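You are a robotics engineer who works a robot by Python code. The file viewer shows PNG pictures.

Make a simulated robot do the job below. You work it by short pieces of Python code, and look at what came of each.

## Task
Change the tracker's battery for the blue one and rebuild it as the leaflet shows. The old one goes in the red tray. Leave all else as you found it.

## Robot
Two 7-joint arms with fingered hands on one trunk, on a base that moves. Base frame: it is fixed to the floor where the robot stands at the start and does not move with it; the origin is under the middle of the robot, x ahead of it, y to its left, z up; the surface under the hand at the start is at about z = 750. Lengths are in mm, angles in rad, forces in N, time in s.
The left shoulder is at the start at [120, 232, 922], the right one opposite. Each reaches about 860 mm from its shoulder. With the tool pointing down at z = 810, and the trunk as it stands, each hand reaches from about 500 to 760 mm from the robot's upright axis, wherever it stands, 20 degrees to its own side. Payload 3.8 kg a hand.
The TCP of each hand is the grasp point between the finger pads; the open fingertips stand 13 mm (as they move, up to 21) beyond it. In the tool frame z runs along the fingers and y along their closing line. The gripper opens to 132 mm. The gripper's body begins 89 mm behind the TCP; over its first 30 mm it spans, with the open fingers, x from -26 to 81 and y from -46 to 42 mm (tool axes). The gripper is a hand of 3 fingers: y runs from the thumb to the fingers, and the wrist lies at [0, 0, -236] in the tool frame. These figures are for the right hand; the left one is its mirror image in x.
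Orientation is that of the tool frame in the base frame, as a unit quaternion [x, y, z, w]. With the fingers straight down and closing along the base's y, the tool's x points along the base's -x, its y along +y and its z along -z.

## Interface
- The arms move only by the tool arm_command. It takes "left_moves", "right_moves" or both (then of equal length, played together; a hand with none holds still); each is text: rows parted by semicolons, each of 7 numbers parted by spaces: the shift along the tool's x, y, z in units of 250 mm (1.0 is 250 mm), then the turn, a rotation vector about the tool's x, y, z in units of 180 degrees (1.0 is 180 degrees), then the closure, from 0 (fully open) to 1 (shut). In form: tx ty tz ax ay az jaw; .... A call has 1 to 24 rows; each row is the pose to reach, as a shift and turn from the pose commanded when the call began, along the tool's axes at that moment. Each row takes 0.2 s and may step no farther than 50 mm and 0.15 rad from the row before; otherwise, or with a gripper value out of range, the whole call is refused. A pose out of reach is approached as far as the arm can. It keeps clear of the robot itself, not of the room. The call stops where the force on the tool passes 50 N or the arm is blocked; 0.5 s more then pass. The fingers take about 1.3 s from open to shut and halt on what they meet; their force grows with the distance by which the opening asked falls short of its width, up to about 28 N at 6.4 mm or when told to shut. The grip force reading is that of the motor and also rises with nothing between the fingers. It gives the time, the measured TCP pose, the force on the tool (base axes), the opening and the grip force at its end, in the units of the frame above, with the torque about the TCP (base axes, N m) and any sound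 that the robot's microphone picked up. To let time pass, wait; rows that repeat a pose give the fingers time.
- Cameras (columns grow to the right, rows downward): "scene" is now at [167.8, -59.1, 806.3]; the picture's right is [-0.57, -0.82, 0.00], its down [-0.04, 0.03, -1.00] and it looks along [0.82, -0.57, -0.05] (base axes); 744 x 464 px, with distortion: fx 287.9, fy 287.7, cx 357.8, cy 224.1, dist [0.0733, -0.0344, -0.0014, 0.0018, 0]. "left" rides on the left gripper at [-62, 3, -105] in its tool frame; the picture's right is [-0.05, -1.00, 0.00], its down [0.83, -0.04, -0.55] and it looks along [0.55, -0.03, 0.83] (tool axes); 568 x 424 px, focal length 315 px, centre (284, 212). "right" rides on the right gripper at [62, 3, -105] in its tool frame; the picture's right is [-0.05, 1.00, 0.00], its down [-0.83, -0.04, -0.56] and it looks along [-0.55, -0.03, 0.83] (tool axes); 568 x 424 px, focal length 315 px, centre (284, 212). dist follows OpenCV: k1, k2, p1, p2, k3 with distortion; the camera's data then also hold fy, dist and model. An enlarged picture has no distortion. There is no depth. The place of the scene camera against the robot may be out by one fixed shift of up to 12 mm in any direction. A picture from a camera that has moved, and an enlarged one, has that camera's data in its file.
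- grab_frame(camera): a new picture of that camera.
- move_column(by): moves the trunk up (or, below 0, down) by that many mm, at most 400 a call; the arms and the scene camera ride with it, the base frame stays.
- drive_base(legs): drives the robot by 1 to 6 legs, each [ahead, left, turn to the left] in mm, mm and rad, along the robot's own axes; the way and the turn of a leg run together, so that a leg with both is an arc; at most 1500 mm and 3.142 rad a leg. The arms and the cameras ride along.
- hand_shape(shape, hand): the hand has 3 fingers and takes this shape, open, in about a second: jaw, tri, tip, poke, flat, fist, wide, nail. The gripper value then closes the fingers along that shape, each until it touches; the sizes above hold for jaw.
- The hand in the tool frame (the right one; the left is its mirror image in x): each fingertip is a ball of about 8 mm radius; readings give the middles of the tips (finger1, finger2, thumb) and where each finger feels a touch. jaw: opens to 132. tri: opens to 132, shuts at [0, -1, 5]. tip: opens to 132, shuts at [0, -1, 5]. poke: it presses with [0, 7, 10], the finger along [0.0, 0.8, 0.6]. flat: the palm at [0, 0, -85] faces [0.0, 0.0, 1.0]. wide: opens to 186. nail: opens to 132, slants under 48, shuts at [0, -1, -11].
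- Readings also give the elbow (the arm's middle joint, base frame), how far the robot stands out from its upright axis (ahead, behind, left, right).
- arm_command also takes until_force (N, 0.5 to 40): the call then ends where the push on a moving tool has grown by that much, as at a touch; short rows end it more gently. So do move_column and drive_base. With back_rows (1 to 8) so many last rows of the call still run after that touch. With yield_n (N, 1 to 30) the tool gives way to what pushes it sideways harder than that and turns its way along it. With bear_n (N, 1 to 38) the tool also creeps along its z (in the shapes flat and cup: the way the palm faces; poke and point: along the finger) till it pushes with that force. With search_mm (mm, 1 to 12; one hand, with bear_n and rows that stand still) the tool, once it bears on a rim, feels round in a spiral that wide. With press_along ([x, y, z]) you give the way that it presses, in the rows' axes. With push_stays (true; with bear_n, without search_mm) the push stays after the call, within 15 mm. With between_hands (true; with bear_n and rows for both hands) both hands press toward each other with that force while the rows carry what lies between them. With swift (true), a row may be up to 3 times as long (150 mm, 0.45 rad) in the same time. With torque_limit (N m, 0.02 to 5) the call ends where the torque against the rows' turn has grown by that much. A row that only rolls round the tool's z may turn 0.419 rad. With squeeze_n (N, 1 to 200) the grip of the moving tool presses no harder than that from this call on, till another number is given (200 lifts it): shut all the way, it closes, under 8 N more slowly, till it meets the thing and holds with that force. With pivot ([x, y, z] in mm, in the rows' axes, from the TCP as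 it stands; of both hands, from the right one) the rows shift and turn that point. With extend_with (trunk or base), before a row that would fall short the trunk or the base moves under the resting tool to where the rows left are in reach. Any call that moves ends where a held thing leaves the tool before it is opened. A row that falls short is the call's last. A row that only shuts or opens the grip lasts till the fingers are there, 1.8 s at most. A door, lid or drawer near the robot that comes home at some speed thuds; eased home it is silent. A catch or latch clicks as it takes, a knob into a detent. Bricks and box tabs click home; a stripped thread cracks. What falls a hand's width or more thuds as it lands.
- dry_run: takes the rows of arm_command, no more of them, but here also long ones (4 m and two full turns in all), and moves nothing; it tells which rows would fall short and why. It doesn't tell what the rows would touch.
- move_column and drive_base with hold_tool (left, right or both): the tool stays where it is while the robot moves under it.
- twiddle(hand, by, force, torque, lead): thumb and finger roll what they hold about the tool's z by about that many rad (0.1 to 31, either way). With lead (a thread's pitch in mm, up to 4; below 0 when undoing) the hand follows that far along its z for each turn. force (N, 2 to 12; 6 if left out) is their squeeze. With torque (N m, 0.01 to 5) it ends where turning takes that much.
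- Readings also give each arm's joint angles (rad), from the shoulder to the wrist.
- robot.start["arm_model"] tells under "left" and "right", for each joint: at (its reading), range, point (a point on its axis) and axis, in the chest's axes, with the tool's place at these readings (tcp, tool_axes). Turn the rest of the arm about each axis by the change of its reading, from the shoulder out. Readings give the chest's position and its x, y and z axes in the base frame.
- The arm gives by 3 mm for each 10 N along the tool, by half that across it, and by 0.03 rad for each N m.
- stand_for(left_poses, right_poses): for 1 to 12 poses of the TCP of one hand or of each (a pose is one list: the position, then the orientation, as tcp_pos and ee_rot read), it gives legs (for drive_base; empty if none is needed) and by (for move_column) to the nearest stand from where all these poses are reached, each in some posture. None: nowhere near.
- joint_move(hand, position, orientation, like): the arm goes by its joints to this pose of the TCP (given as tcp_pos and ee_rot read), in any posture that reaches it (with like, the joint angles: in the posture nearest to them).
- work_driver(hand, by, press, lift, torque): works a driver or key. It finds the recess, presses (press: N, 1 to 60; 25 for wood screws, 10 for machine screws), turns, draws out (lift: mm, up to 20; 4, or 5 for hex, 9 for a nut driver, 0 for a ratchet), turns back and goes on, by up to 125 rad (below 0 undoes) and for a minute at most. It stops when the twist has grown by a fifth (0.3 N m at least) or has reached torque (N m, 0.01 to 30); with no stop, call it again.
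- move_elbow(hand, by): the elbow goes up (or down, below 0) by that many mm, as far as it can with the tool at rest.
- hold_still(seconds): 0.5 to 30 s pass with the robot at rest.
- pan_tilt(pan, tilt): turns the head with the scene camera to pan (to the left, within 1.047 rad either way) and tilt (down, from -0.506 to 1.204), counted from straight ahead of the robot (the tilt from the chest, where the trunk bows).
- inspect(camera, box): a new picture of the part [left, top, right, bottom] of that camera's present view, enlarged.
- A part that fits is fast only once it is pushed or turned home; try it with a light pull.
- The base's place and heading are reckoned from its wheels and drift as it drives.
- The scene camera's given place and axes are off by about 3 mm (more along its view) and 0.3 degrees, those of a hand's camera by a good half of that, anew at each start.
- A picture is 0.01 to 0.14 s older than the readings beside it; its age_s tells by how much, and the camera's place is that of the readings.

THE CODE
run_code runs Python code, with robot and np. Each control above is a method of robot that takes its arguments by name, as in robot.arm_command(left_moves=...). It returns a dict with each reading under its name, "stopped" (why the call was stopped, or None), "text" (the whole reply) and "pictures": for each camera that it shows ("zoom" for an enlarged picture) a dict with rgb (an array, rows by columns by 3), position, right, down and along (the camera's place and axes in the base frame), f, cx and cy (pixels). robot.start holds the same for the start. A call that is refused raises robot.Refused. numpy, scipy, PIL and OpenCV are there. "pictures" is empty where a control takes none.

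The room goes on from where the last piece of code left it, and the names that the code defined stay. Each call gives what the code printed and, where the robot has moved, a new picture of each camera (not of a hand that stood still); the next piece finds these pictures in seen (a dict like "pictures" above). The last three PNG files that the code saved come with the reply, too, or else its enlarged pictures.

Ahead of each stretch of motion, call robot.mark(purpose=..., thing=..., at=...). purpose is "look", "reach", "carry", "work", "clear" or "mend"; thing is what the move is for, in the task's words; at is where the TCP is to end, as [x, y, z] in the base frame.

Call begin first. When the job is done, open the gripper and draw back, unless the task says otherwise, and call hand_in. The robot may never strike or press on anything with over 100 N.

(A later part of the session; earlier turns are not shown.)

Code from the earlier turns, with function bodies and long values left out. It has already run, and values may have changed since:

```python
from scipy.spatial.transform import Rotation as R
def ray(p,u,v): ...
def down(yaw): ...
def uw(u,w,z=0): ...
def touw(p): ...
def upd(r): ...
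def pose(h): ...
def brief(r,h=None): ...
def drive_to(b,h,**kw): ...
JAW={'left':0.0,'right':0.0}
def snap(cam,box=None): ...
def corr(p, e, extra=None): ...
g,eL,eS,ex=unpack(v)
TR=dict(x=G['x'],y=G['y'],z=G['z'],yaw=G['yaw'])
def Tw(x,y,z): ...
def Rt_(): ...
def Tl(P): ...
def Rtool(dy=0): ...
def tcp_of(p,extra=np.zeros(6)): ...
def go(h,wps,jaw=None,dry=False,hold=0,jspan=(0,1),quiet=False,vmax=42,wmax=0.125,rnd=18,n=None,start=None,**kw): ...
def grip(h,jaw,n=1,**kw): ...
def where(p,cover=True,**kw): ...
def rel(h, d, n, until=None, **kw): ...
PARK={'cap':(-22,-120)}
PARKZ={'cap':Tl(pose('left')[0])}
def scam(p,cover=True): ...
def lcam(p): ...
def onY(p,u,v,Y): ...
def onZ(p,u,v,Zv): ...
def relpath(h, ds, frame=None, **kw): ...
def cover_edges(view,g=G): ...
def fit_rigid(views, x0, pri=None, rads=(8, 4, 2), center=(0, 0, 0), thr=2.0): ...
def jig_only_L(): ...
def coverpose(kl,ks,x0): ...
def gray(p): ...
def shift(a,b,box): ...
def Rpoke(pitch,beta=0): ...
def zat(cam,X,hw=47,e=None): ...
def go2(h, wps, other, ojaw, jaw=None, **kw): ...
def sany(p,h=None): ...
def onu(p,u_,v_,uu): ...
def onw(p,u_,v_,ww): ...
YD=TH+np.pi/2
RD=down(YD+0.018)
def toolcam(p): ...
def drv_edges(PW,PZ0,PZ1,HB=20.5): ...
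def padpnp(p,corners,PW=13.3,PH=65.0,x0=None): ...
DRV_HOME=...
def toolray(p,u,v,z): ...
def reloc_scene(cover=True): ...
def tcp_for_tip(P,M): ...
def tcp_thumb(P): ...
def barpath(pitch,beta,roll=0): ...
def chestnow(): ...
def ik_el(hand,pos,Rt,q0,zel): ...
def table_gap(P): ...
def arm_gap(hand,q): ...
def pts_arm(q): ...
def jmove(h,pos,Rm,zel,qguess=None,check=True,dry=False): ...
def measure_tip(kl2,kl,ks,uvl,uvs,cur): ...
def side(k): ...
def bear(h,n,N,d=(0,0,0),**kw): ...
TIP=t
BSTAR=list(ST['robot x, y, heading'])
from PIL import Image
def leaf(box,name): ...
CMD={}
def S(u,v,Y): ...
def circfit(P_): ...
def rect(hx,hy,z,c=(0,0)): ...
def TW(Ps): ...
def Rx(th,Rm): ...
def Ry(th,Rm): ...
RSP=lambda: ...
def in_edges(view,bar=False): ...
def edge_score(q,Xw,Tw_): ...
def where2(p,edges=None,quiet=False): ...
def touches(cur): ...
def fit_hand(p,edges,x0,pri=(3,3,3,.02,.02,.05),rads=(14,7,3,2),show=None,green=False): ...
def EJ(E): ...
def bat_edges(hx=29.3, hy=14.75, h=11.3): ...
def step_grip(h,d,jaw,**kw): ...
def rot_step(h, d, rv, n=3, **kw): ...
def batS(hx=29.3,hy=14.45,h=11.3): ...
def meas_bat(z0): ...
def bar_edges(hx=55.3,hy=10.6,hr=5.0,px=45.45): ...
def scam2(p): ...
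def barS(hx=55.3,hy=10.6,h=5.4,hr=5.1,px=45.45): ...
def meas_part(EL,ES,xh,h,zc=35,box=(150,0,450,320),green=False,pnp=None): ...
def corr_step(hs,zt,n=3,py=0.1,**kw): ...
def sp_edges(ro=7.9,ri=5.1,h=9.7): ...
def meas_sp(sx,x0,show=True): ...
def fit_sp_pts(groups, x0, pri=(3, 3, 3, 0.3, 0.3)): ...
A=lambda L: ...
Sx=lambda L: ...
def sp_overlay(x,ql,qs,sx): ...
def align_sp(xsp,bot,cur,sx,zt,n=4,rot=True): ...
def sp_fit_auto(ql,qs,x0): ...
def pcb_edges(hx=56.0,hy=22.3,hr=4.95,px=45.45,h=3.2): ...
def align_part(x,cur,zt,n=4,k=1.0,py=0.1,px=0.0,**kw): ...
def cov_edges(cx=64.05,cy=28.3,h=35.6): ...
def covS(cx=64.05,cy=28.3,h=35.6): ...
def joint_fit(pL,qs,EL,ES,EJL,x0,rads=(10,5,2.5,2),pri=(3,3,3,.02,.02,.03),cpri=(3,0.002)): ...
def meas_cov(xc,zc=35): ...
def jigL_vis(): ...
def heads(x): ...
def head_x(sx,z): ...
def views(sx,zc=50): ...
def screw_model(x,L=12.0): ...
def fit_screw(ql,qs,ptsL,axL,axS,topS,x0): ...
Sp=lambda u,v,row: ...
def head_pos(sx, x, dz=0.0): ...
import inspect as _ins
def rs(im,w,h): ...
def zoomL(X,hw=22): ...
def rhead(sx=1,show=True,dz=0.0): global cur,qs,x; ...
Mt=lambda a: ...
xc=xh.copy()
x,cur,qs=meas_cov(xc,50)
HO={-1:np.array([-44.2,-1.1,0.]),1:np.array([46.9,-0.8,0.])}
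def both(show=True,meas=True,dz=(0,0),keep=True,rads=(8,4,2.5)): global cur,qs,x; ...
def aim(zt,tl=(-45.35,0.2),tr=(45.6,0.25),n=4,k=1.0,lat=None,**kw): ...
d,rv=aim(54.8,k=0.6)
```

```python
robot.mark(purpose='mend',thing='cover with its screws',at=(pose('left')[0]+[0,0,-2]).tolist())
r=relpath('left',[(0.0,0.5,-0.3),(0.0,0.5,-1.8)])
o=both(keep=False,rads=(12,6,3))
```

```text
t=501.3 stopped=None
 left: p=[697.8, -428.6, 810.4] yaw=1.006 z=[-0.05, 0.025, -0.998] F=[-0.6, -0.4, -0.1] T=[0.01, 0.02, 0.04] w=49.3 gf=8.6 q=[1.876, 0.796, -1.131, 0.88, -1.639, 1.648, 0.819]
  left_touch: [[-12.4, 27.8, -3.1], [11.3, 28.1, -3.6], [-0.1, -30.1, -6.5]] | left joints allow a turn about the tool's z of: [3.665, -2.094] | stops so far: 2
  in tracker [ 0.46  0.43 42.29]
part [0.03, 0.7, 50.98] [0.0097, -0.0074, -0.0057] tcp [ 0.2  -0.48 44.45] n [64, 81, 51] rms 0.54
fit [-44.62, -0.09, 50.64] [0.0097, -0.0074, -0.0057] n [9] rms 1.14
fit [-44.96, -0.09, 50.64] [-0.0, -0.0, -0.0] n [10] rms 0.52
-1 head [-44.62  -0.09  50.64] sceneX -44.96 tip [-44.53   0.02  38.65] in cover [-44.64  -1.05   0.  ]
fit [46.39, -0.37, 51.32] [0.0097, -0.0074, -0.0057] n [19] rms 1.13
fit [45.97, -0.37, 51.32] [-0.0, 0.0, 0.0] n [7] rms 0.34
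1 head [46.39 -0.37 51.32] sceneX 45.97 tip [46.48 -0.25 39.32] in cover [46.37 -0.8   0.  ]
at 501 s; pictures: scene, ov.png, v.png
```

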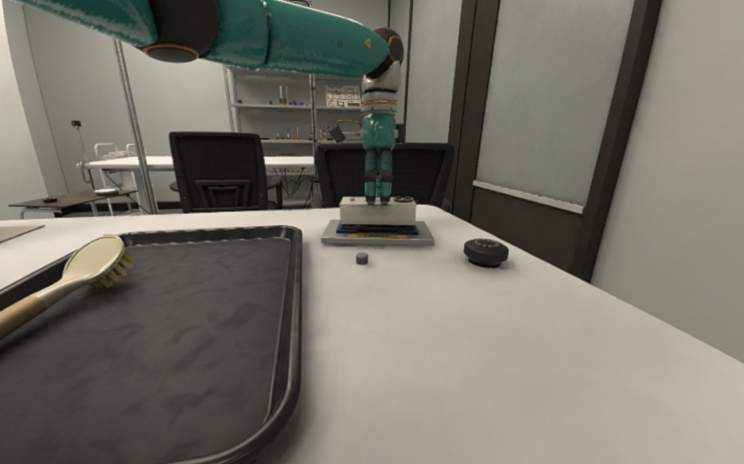

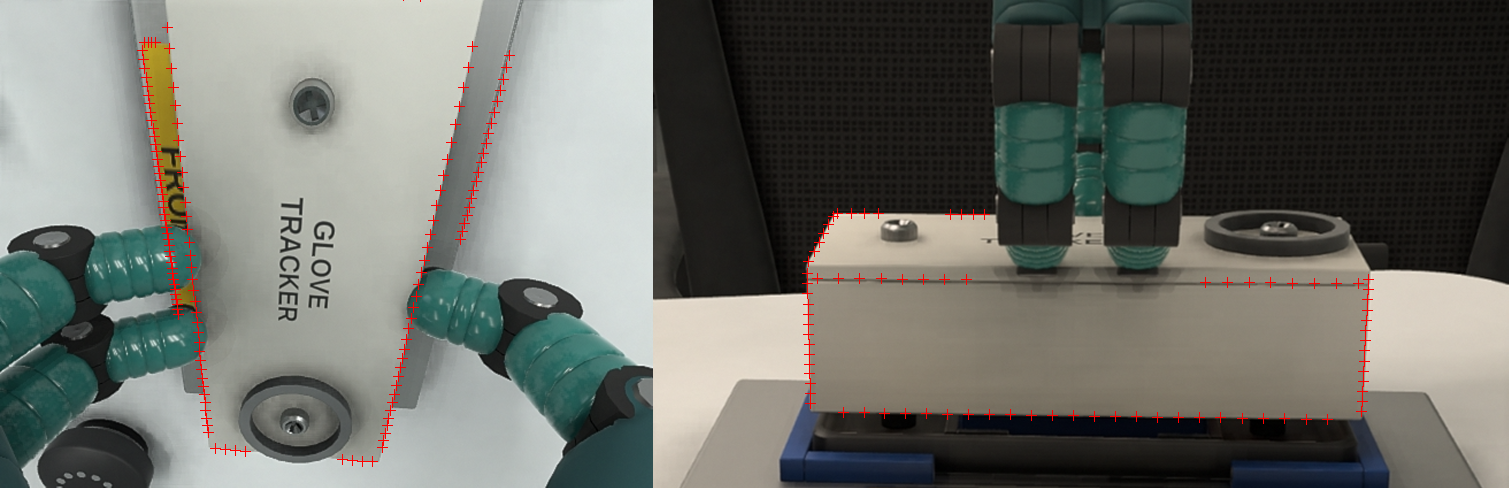

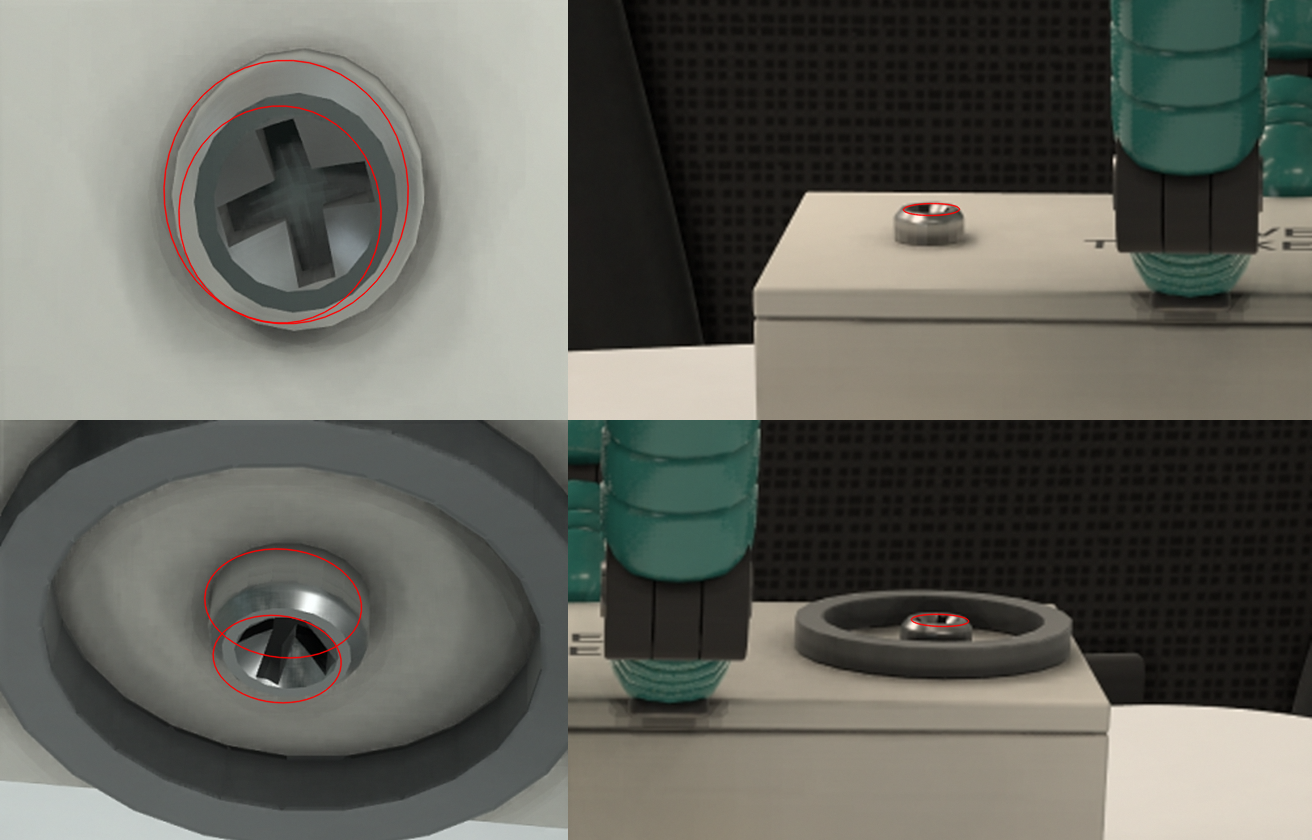

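```python
robot.mark(purpose='carry',thing='cover',at=(pose('left')[0]+[0,0,-5.5]).tolist())
r=relpath('left',[(-0.1,-0.45,-1.0),(-0.1,-0.55,-2.5),(-0.1,-0.55,-4.0),(-0.1,-0.55,-5.2),(-0.1,-0.55,-6.0)],until_force=2.0)
HO={-1:np.array([-45.3,0,0.]),1:np.array([45.5,0,0.])}
o=both(keep=False,rads=(16,8,3),dz=(3,3))
```

```text
t=503.1 stopped=stopped in row 5 (left hand): the force on the tool changed by as much as was asked; the commanded pose now lies on the row's line, as far along as the tool got
 left: p=[697.7, -426.8, 805.1] yaw=1.006 z=[-0.051, 0.027, -0.998] F=[0.5, 0.9, 0.6] T=[0.02, -0.01, -0.03] w=49.4 gf=8.1 q=[1.868, 0.792, -1.133, 0.876, -1.642, 1.639, 0.817]
  left_touch: [[-12.9, 28.8, -3.5], [12.3, 27.7, -2.6], [-0.2, -29.8, -6.5]] | left joints allow a turn about the tool's z of: [3.665, -2.094] | stops so far: 2 | stopped in row 5 (left hand): the force on the tool changed by as much as was asked; the commanded pose now lies on the row's line, as far along as the tool got
  in tracker [-1.01 -0.61 36.99]
part [-0.49, 0.65, 45.66] [0.0082, 0.0009, -0.0046] tcp [-0.4  -0.52 39.06] n [64, 80, 50] rms 0.54
fit [-45.75, 1.2, 48.7] [0.0082, 0.0009, -0.0046] n [11] rms 1.06
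fit [-45.41, 1.2, 48.7] [-0.0, -0.0, -0.0] n [10] rms 0.36
-1 head [-45.75   1.2   48.7 ] sceneX -45.41 tip [-45.76   1.3   36.7 ] in cover [-45.27   0.37   3.  ]
fit [45.49, 0.28, 48.62] [0.0082, 0.0009, -0.0046] n [21] rms 0.28
fit [45.67, 0.28, 48.62] [0.0, 0.0, -0.0] n [8] rms 0.48
1 head [45.49  0.28 48.62] sceneX 45.67 tip [45.48  0.38 36.62] in cover [45.98 -0.13  3.  ]
at 503 s; pictures: scene, left, ov.png, v.png
```

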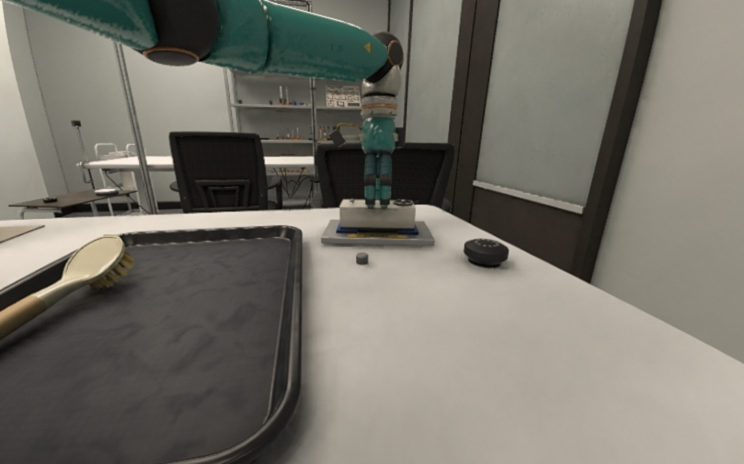

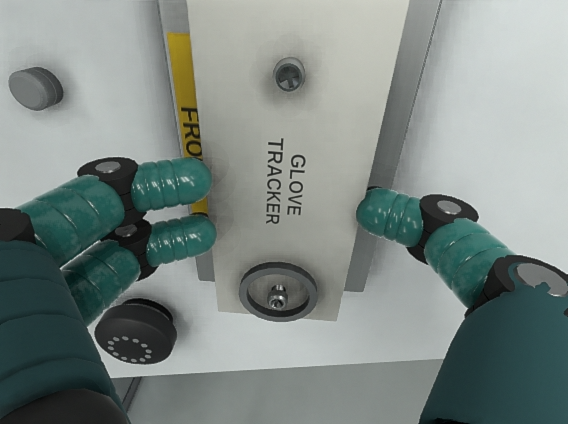

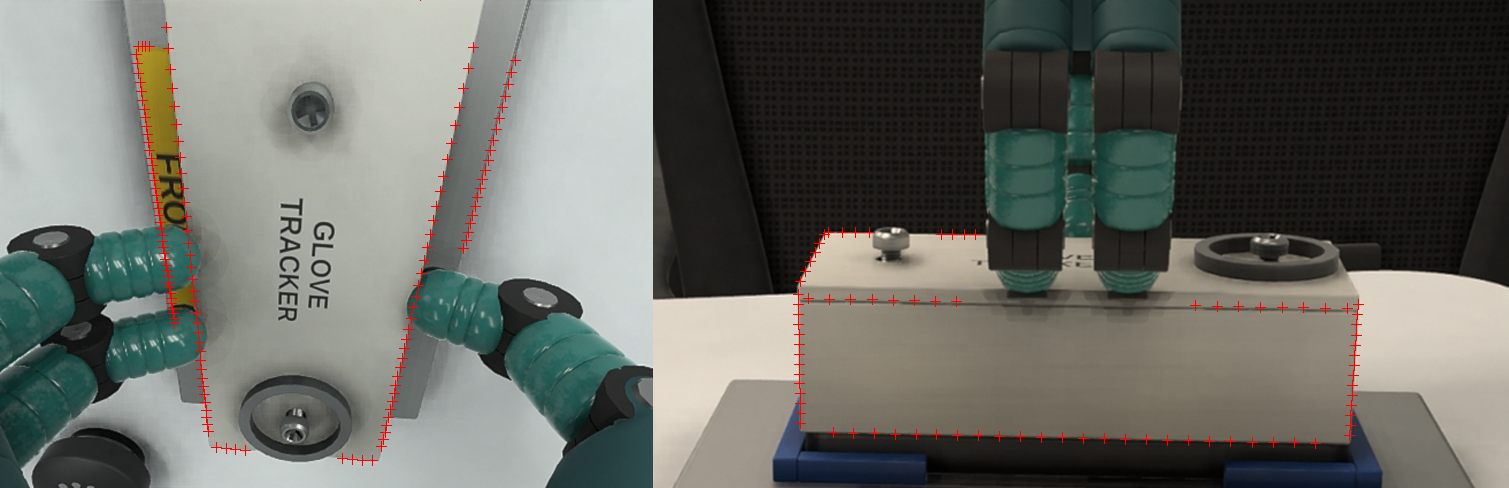

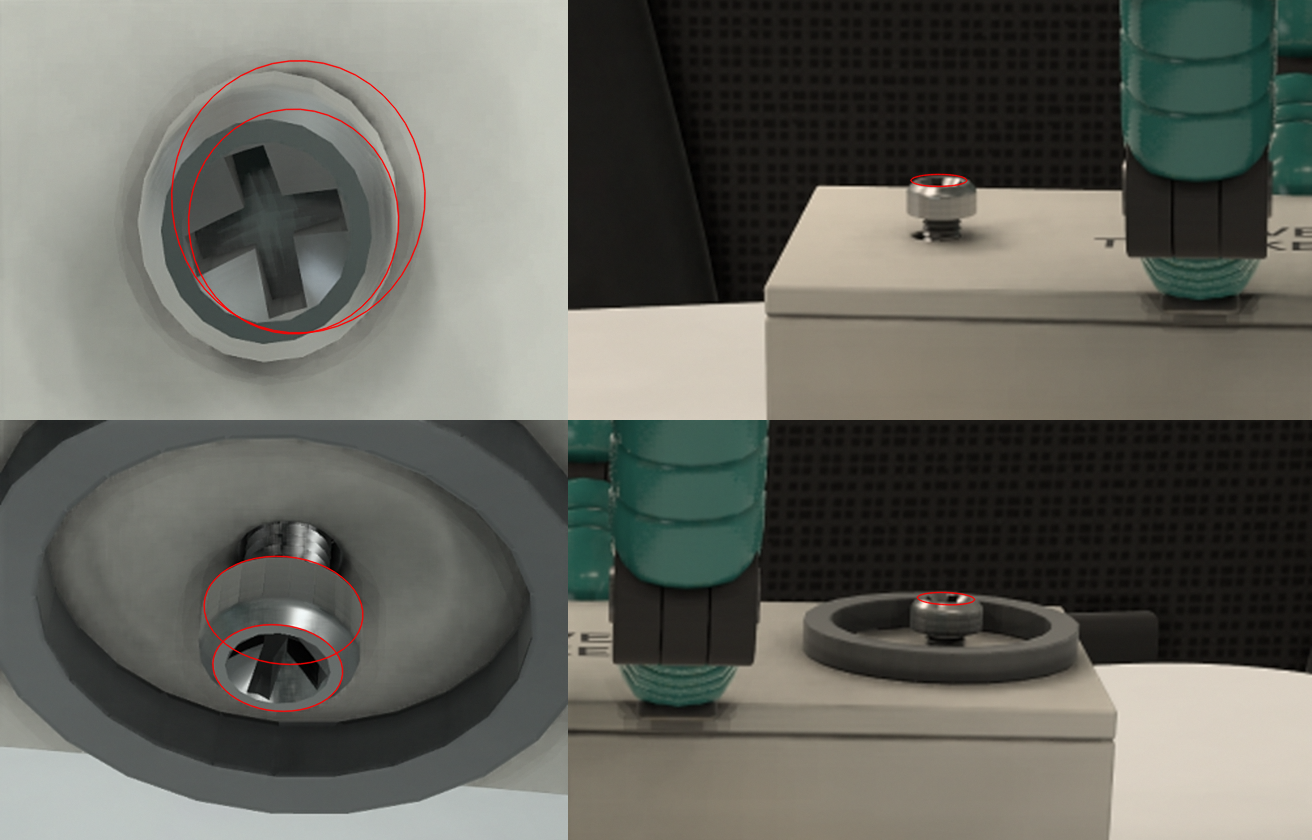

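```python
robot.mark(purpose='clear',thing='cover',at=Tw(0,0,110).tolist())
r=grip('left',0.59)
print(np.round(np.array(r['left_wrist_force'])@Rt_(),1))
x,cur,qs=meas_cov(xc,40)
```

```text
t=504.1 stopped=None
 left: p=[697.6, -426.8, 805.5] yaw=1.004 z=[-0.053, 0.026, -0.998] F=[0.0, 0.0, 1.6] T=[0.04, 0.05, 0.0] w=53.5 gf=0.0 q=[1.869, 0.792, -1.133, 0.878, -1.641, 1.639, 0.817]
  left_touch: [[-12.0, 28.4, -4.0], [11.3, 27.9, -3.1], -] | left joints allow a turn about the tool's z of: [3.665, -2.094] | stops so far: 2
  tips [[-11.6, 34.1, -7.0], [11.8, 33.4, -8.0], [0.5, -38.8, -5.3]]
[0.  0.  1.6]
part [-0.4, 0.54, 45.64] [0.0086, 0.0008, -0.0054] tcp [-0.22 -0.63 39.42] n [68, 81, 49] rms 0.53
at 504 s; pictures: scene, left, ov.png
```

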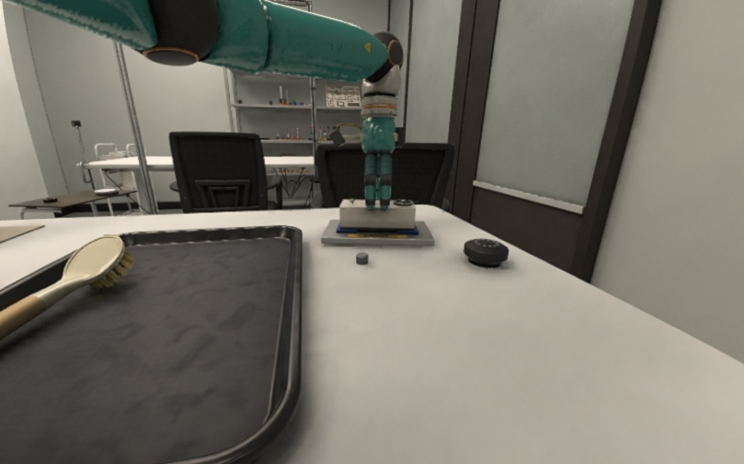

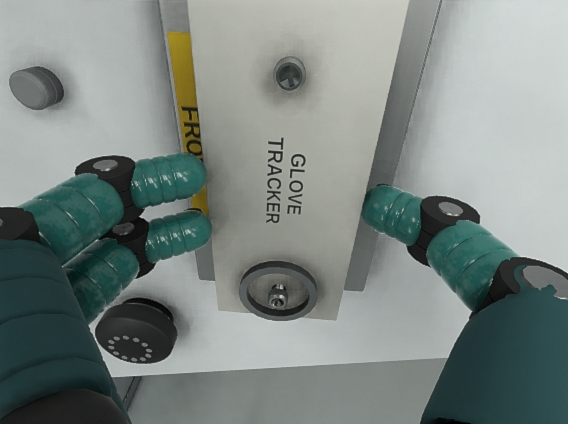

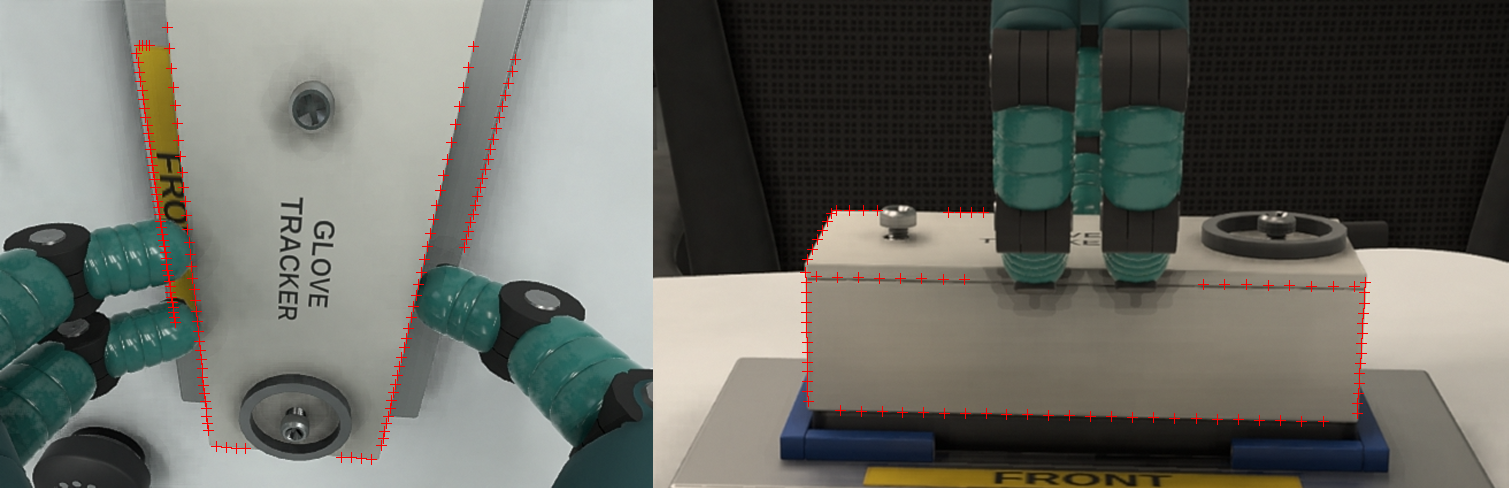

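```python
import types
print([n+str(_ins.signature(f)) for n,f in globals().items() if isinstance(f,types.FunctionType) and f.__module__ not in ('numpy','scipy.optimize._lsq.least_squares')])
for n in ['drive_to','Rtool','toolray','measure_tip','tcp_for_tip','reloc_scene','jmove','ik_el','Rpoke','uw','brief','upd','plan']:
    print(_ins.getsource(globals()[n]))
print(RD.round(3),YD,BSTAR,DRV_HOME,PARK,PARKZ,TIP,TR)
print(touw(pose('left')[0]), pose('right'))
```

```text
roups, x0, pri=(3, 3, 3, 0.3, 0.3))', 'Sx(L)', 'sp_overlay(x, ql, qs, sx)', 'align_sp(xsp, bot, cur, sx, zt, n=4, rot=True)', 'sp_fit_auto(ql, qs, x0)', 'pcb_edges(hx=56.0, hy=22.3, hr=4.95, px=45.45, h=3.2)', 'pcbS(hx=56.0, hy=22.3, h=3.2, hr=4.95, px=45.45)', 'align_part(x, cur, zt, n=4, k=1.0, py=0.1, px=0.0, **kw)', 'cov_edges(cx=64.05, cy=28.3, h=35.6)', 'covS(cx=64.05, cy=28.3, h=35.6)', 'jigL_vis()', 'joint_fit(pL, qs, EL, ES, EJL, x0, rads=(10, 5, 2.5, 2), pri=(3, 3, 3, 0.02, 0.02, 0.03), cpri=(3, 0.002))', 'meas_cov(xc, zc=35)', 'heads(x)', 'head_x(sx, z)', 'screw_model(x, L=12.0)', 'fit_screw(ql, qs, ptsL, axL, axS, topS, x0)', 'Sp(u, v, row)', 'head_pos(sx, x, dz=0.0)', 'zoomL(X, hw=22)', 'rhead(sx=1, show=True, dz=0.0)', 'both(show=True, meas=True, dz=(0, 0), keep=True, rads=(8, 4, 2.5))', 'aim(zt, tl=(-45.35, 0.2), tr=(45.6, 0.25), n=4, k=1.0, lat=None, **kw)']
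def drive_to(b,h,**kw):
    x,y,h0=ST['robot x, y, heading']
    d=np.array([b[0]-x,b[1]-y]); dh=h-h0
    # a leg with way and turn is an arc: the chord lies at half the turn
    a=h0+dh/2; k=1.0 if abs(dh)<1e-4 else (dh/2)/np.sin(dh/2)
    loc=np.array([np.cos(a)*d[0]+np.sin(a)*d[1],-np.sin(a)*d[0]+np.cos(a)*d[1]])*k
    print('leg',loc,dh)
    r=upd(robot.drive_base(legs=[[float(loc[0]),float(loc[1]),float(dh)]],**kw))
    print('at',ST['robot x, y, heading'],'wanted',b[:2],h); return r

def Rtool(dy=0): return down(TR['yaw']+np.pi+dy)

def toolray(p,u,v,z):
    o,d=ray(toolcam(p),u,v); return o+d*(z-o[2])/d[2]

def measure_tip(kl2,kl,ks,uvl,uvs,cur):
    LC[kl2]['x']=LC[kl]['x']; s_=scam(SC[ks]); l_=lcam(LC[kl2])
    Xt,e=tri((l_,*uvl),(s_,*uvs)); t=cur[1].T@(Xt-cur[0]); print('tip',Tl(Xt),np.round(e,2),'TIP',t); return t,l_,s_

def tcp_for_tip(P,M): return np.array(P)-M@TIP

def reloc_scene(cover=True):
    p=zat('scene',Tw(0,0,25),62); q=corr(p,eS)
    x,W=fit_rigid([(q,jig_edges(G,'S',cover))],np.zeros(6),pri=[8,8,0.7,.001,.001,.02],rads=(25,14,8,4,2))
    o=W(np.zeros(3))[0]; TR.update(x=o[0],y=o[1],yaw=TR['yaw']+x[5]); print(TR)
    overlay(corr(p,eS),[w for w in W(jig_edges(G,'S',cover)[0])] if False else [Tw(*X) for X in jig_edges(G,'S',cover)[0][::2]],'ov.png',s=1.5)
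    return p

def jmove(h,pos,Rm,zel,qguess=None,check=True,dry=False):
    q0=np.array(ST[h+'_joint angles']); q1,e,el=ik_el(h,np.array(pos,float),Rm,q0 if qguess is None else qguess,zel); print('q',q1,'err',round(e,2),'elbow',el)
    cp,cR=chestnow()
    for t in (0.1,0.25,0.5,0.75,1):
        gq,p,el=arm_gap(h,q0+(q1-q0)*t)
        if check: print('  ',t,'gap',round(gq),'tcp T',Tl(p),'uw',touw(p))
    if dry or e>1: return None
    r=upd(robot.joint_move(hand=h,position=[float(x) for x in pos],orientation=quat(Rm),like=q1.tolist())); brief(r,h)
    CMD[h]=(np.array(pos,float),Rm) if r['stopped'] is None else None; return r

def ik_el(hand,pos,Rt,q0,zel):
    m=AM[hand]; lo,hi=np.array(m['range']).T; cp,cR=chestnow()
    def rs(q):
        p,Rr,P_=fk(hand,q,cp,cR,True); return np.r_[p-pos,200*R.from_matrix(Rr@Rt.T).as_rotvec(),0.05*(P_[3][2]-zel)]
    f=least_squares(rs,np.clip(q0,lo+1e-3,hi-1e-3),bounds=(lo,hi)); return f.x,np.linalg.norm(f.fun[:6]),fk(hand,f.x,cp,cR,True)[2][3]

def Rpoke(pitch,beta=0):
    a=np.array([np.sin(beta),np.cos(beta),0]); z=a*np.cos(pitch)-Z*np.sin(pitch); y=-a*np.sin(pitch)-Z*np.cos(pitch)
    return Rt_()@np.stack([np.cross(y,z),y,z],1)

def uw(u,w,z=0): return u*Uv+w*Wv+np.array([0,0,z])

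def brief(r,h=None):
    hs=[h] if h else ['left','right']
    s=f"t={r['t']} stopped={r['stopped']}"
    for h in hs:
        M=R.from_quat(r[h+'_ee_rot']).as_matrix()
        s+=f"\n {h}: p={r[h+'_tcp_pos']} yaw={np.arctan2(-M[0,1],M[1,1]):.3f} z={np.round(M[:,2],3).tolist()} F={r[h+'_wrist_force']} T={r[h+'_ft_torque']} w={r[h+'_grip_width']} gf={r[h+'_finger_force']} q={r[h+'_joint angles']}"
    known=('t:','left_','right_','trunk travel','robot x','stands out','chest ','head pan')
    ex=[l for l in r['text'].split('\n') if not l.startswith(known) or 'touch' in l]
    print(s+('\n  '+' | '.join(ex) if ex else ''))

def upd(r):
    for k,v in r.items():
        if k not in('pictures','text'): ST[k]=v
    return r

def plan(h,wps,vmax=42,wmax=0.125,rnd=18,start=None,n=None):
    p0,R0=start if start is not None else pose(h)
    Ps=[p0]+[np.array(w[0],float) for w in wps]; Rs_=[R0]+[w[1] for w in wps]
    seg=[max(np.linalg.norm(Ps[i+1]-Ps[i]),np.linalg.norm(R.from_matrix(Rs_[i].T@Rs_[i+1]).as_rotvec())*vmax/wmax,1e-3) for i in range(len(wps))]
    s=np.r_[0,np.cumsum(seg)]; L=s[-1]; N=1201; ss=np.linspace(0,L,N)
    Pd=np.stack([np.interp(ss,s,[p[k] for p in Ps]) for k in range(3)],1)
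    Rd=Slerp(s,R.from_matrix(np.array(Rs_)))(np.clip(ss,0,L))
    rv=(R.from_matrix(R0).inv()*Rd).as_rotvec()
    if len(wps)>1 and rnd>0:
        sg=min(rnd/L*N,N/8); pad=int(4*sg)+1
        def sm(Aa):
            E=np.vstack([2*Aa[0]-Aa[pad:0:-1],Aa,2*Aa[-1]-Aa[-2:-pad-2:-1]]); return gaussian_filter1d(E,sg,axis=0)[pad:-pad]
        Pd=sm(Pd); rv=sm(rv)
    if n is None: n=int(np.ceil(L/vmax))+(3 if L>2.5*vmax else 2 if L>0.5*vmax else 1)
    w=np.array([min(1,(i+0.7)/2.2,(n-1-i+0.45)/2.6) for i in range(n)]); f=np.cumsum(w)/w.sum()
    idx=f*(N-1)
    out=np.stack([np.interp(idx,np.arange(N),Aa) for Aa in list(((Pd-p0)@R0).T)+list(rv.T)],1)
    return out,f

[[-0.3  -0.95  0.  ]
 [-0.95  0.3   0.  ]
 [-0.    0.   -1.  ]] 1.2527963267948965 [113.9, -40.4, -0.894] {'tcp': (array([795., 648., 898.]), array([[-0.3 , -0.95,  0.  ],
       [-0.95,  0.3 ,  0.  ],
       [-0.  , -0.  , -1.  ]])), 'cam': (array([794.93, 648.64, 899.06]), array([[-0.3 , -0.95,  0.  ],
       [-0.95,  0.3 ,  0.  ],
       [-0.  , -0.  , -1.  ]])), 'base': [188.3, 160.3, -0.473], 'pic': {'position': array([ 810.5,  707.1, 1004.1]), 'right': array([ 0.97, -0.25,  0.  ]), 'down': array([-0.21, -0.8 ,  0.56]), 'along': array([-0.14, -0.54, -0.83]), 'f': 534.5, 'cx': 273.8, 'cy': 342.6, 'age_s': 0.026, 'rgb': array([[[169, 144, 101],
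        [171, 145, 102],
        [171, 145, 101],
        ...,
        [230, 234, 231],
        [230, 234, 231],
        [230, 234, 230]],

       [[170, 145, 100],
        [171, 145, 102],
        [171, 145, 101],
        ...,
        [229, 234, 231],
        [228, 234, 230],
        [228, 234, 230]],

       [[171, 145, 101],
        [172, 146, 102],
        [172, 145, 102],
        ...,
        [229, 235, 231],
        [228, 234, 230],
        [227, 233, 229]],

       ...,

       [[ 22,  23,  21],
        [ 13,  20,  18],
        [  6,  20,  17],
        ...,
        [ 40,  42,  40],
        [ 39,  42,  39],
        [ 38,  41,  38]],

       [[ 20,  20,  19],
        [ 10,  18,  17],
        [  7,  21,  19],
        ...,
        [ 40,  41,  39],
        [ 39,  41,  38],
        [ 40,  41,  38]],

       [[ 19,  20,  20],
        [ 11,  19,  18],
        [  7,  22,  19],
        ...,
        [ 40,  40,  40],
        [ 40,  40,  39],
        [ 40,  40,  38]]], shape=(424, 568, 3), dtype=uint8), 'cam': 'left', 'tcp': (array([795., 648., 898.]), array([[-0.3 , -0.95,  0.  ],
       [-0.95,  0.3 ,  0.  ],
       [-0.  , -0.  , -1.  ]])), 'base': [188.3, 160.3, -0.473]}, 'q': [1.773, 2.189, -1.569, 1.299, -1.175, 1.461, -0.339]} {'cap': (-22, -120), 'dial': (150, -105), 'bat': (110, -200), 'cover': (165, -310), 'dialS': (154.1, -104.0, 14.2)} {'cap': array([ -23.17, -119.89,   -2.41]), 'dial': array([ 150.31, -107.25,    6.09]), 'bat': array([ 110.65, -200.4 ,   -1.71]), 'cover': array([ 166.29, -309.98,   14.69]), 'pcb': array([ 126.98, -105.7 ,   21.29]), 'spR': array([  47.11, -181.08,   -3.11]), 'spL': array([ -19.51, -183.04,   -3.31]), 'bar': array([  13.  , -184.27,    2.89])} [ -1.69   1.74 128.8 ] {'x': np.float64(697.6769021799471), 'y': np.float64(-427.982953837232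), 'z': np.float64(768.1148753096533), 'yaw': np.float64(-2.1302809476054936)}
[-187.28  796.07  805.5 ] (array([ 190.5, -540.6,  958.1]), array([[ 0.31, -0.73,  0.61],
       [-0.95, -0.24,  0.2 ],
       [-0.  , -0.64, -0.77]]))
at 504 s; pictures: none, as the robot has not moved
```

```python
p0,M0=pose('left'); CMD['left']=None
Pt=uw(205,605,1005); print(Pt,Tl(Pt))
wps=[(p0+[0,0,45],M0),(p0+[0,0,130]+0.25*np.r_[(Pt-p0)[:2],0],down(1.03)),(Pt,down(1.03))]
go('left',wps,dry=True)
robot.mark(purpose='clear',thing='cover',at=Pt.tolist())
r=relpath('left',[(0,-0.3,2),(0,-0.6,6),(0,-0.6,14)])
p1=pose('left')[0]
r=go('left',[(p1+[0,0,35],M0)]+wps[1:],jaw=0.3,jspan=(0.3,1))
ps=zat('scene',Tw(0,0,35),50); Image.fromarray(ps['rgb']).save('v.png')
```

```text
[ 638.76    5.56 1005.  ] [-336.17 -280.03  236.89]
16 rows every row is in reach
left fingertips at the last pose, as now bent (base frame): [[615.0, 33.0, 1010.0], [602.0, 13.0, 1011.0], [670.0, -14.0, 1008.0]]
t=505.2 stopped=None
 left: p=[696.8, -427.4, 819.1] yaw=1.004 z=[-0.053, 0.026, -0.998] F=[-0.5, 0.4, -0.1] T=[0.02, 0.02, 0.0] w=54.0 gf=0.2 q=[1.887, 0.801, -1.127, 0.887, -1.635, 1.66, 0.824]
  left joints allow a turn about the tool's z of: [3.84, -2.094] | stops so far: 2
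  in tracker [-0.03 -1.05 50.99]
t=508.9 stopped=None
 left: p=[638.2, 5.4, 1003.7] yaw=1.028 z=[-0.002, -0.004, -1.0] F=[0.3, -0.2, -0.4] T=[-0.03, 0.03, -0.02] w=90.1 gf=0.0 q=[1.789, 2.377, -0.955, 2.182, -0.986, 1.705, 0.726]
  left joints allow a turn about the tool's z of: [3.84, -2.443] | stops so far: 2
  err [-0.56 -0.16 -1.3 ] [-0.0037, 0.0025, -0.0016] in tracker [-335.74 -280.43  235.59] tips [[-11.8, 54.1, 5.7], [12.1, 54.2, 6.4], [0.5, -55.9, 4.1]] chest z 1050.6
at 509 s; pictures: scene, left, v.png
```

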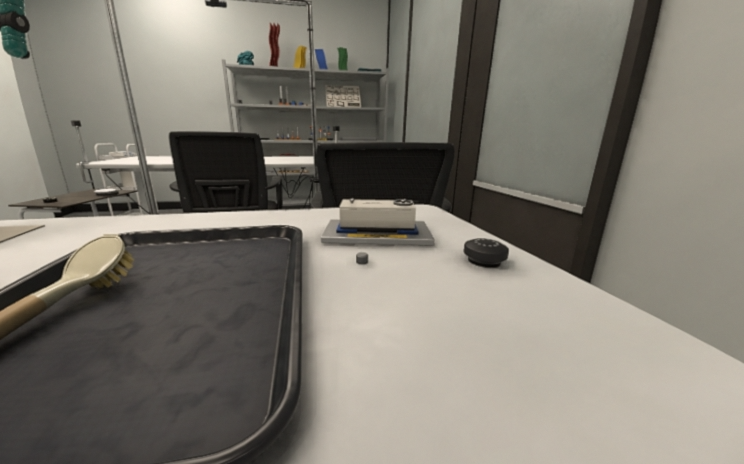

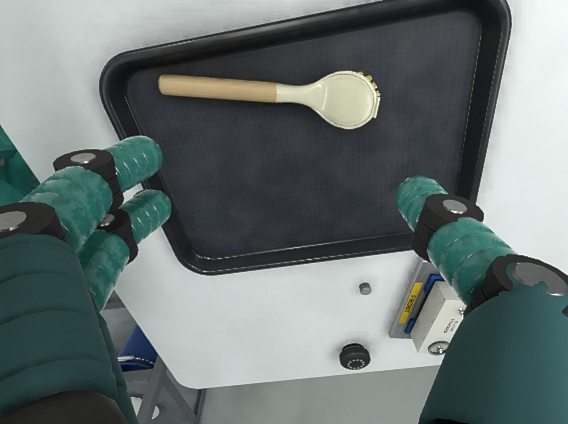

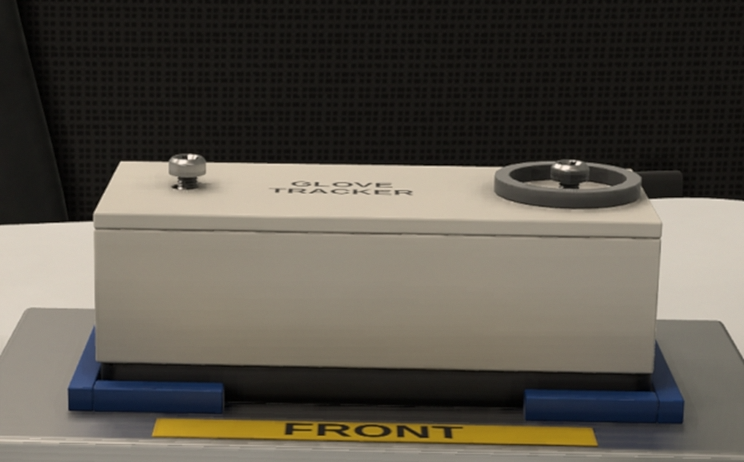

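```python
robot.mark(purpose='reach',thing='power driver',at=uw(865.8,551.1,898).tolist())
r=upd(robot.hand_shape(shape='jaw',hand='left')); JAW['left']=0
r=drive_to(DRV_HOME['base'][:2],DRV_HOME['base'][2]); CMD={}; brief(r)
r=upd(robot.pan_tilt(pan=0.78,tilt=0.2))
print(touw(pose('left')[0]))
ps=zat('scene',uw(866,554,860),90); Image.fromarray(ps['rgb']).save('v.png')
```

```text
leg [-69.21 203.82] 0.42000000000000004
at [187.2, 155.5, -0.482] wanted [188.3, 160.3] -0.473
t=512.0 stopped=None
 left: p=[648.1, 410.5, 1002.9] yaw=1.445 z=[0.002, -0.006, -1.0] F=[-0.2, 0.1, -0.1] T=[-0.02, -0.03, 0.03] w=132.1 gf=0.1 q=[1.789, 2.379, -0.956, 2.183, -0.988, 1.703, 0.726]
 right: p=[458.0, -269.2, 959.7] yaw=2.300 z=[0.478, 0.427, -0.768] F=[0.1, -0.1, 0.3] T=[-0.05, 0.0, -0.04] w=109.3 gf=0.1 q=[2.707, 2.026, -2.073, 2.159, -0.923, 1.023, -0.705]
  stops so far: 2
[ 589.8   489.43 1002.6 ]
at 513 s; pictures: scene, right, left, v.png
```

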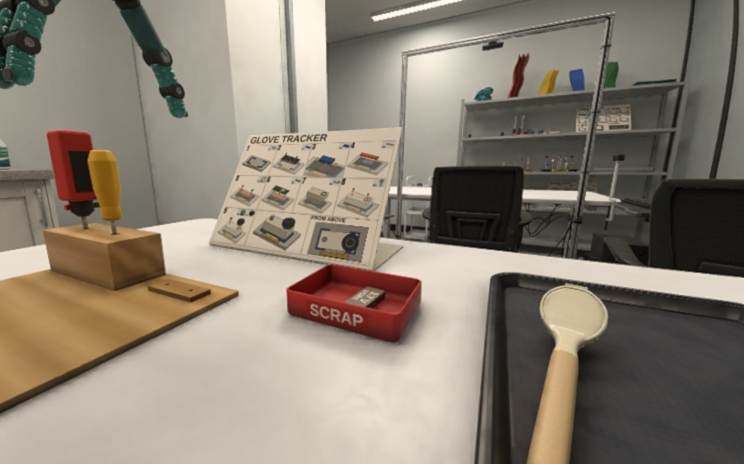

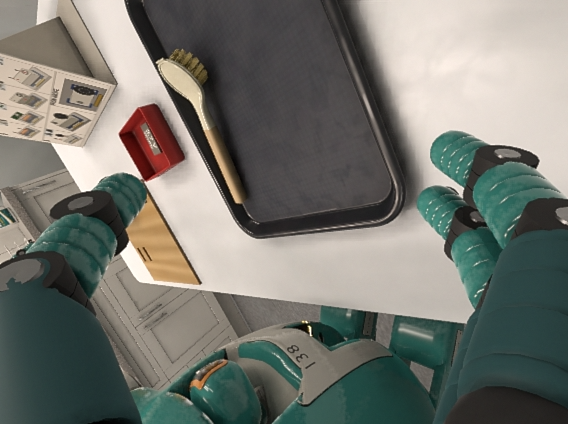

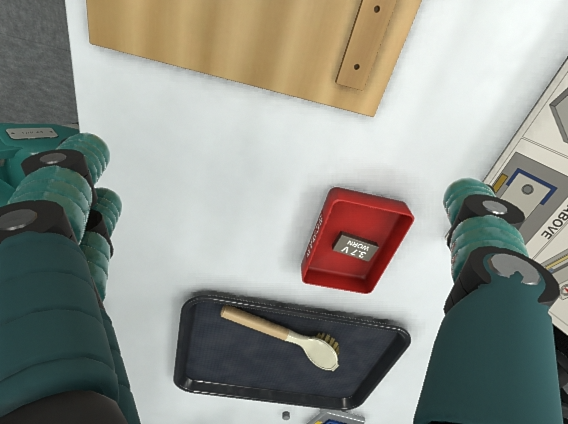

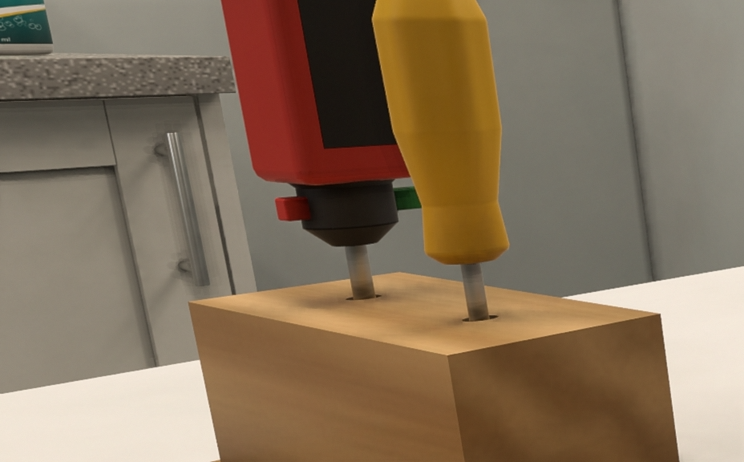

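```python
a=snap('scene',[205,120,410,275])[0]; Image.fromarray(a['rgb']).resize((1488,int(1488*a['rgb'].shape[0]/a['rgb'].shape[1])),Image.BICUBIC).save('l.png')
b=snap('scene',[210,200,380,272])[0]; Image.fromarray(b['rgb']).resize((1488,int(1488*b['rgb'].shape[0]/b['rgb'].shape[1])),Image.BICUBIC).save('r.png')
c=snap('scene',[285,170,395,225])[0]; Image.fromarray(c['rgb']).resize((1488,int(1488*c['rgb'].shape[0]/c['rgb'].shape[1])),Image.BICUBIC).save('v.png')
p,_=snap('left'); q=corr(p,eL)
for uv in ((356.5,67),(377,9)):
    o_,d_=ray(q,*uv); print(touw(o_+d_*(770-o_[2])/d_[2]))
```

```text
[615.3  558.88 770.  ]
[664.94 559.25 770.  ]
at 513 s; pictures: l.png, r.png, v.png
```

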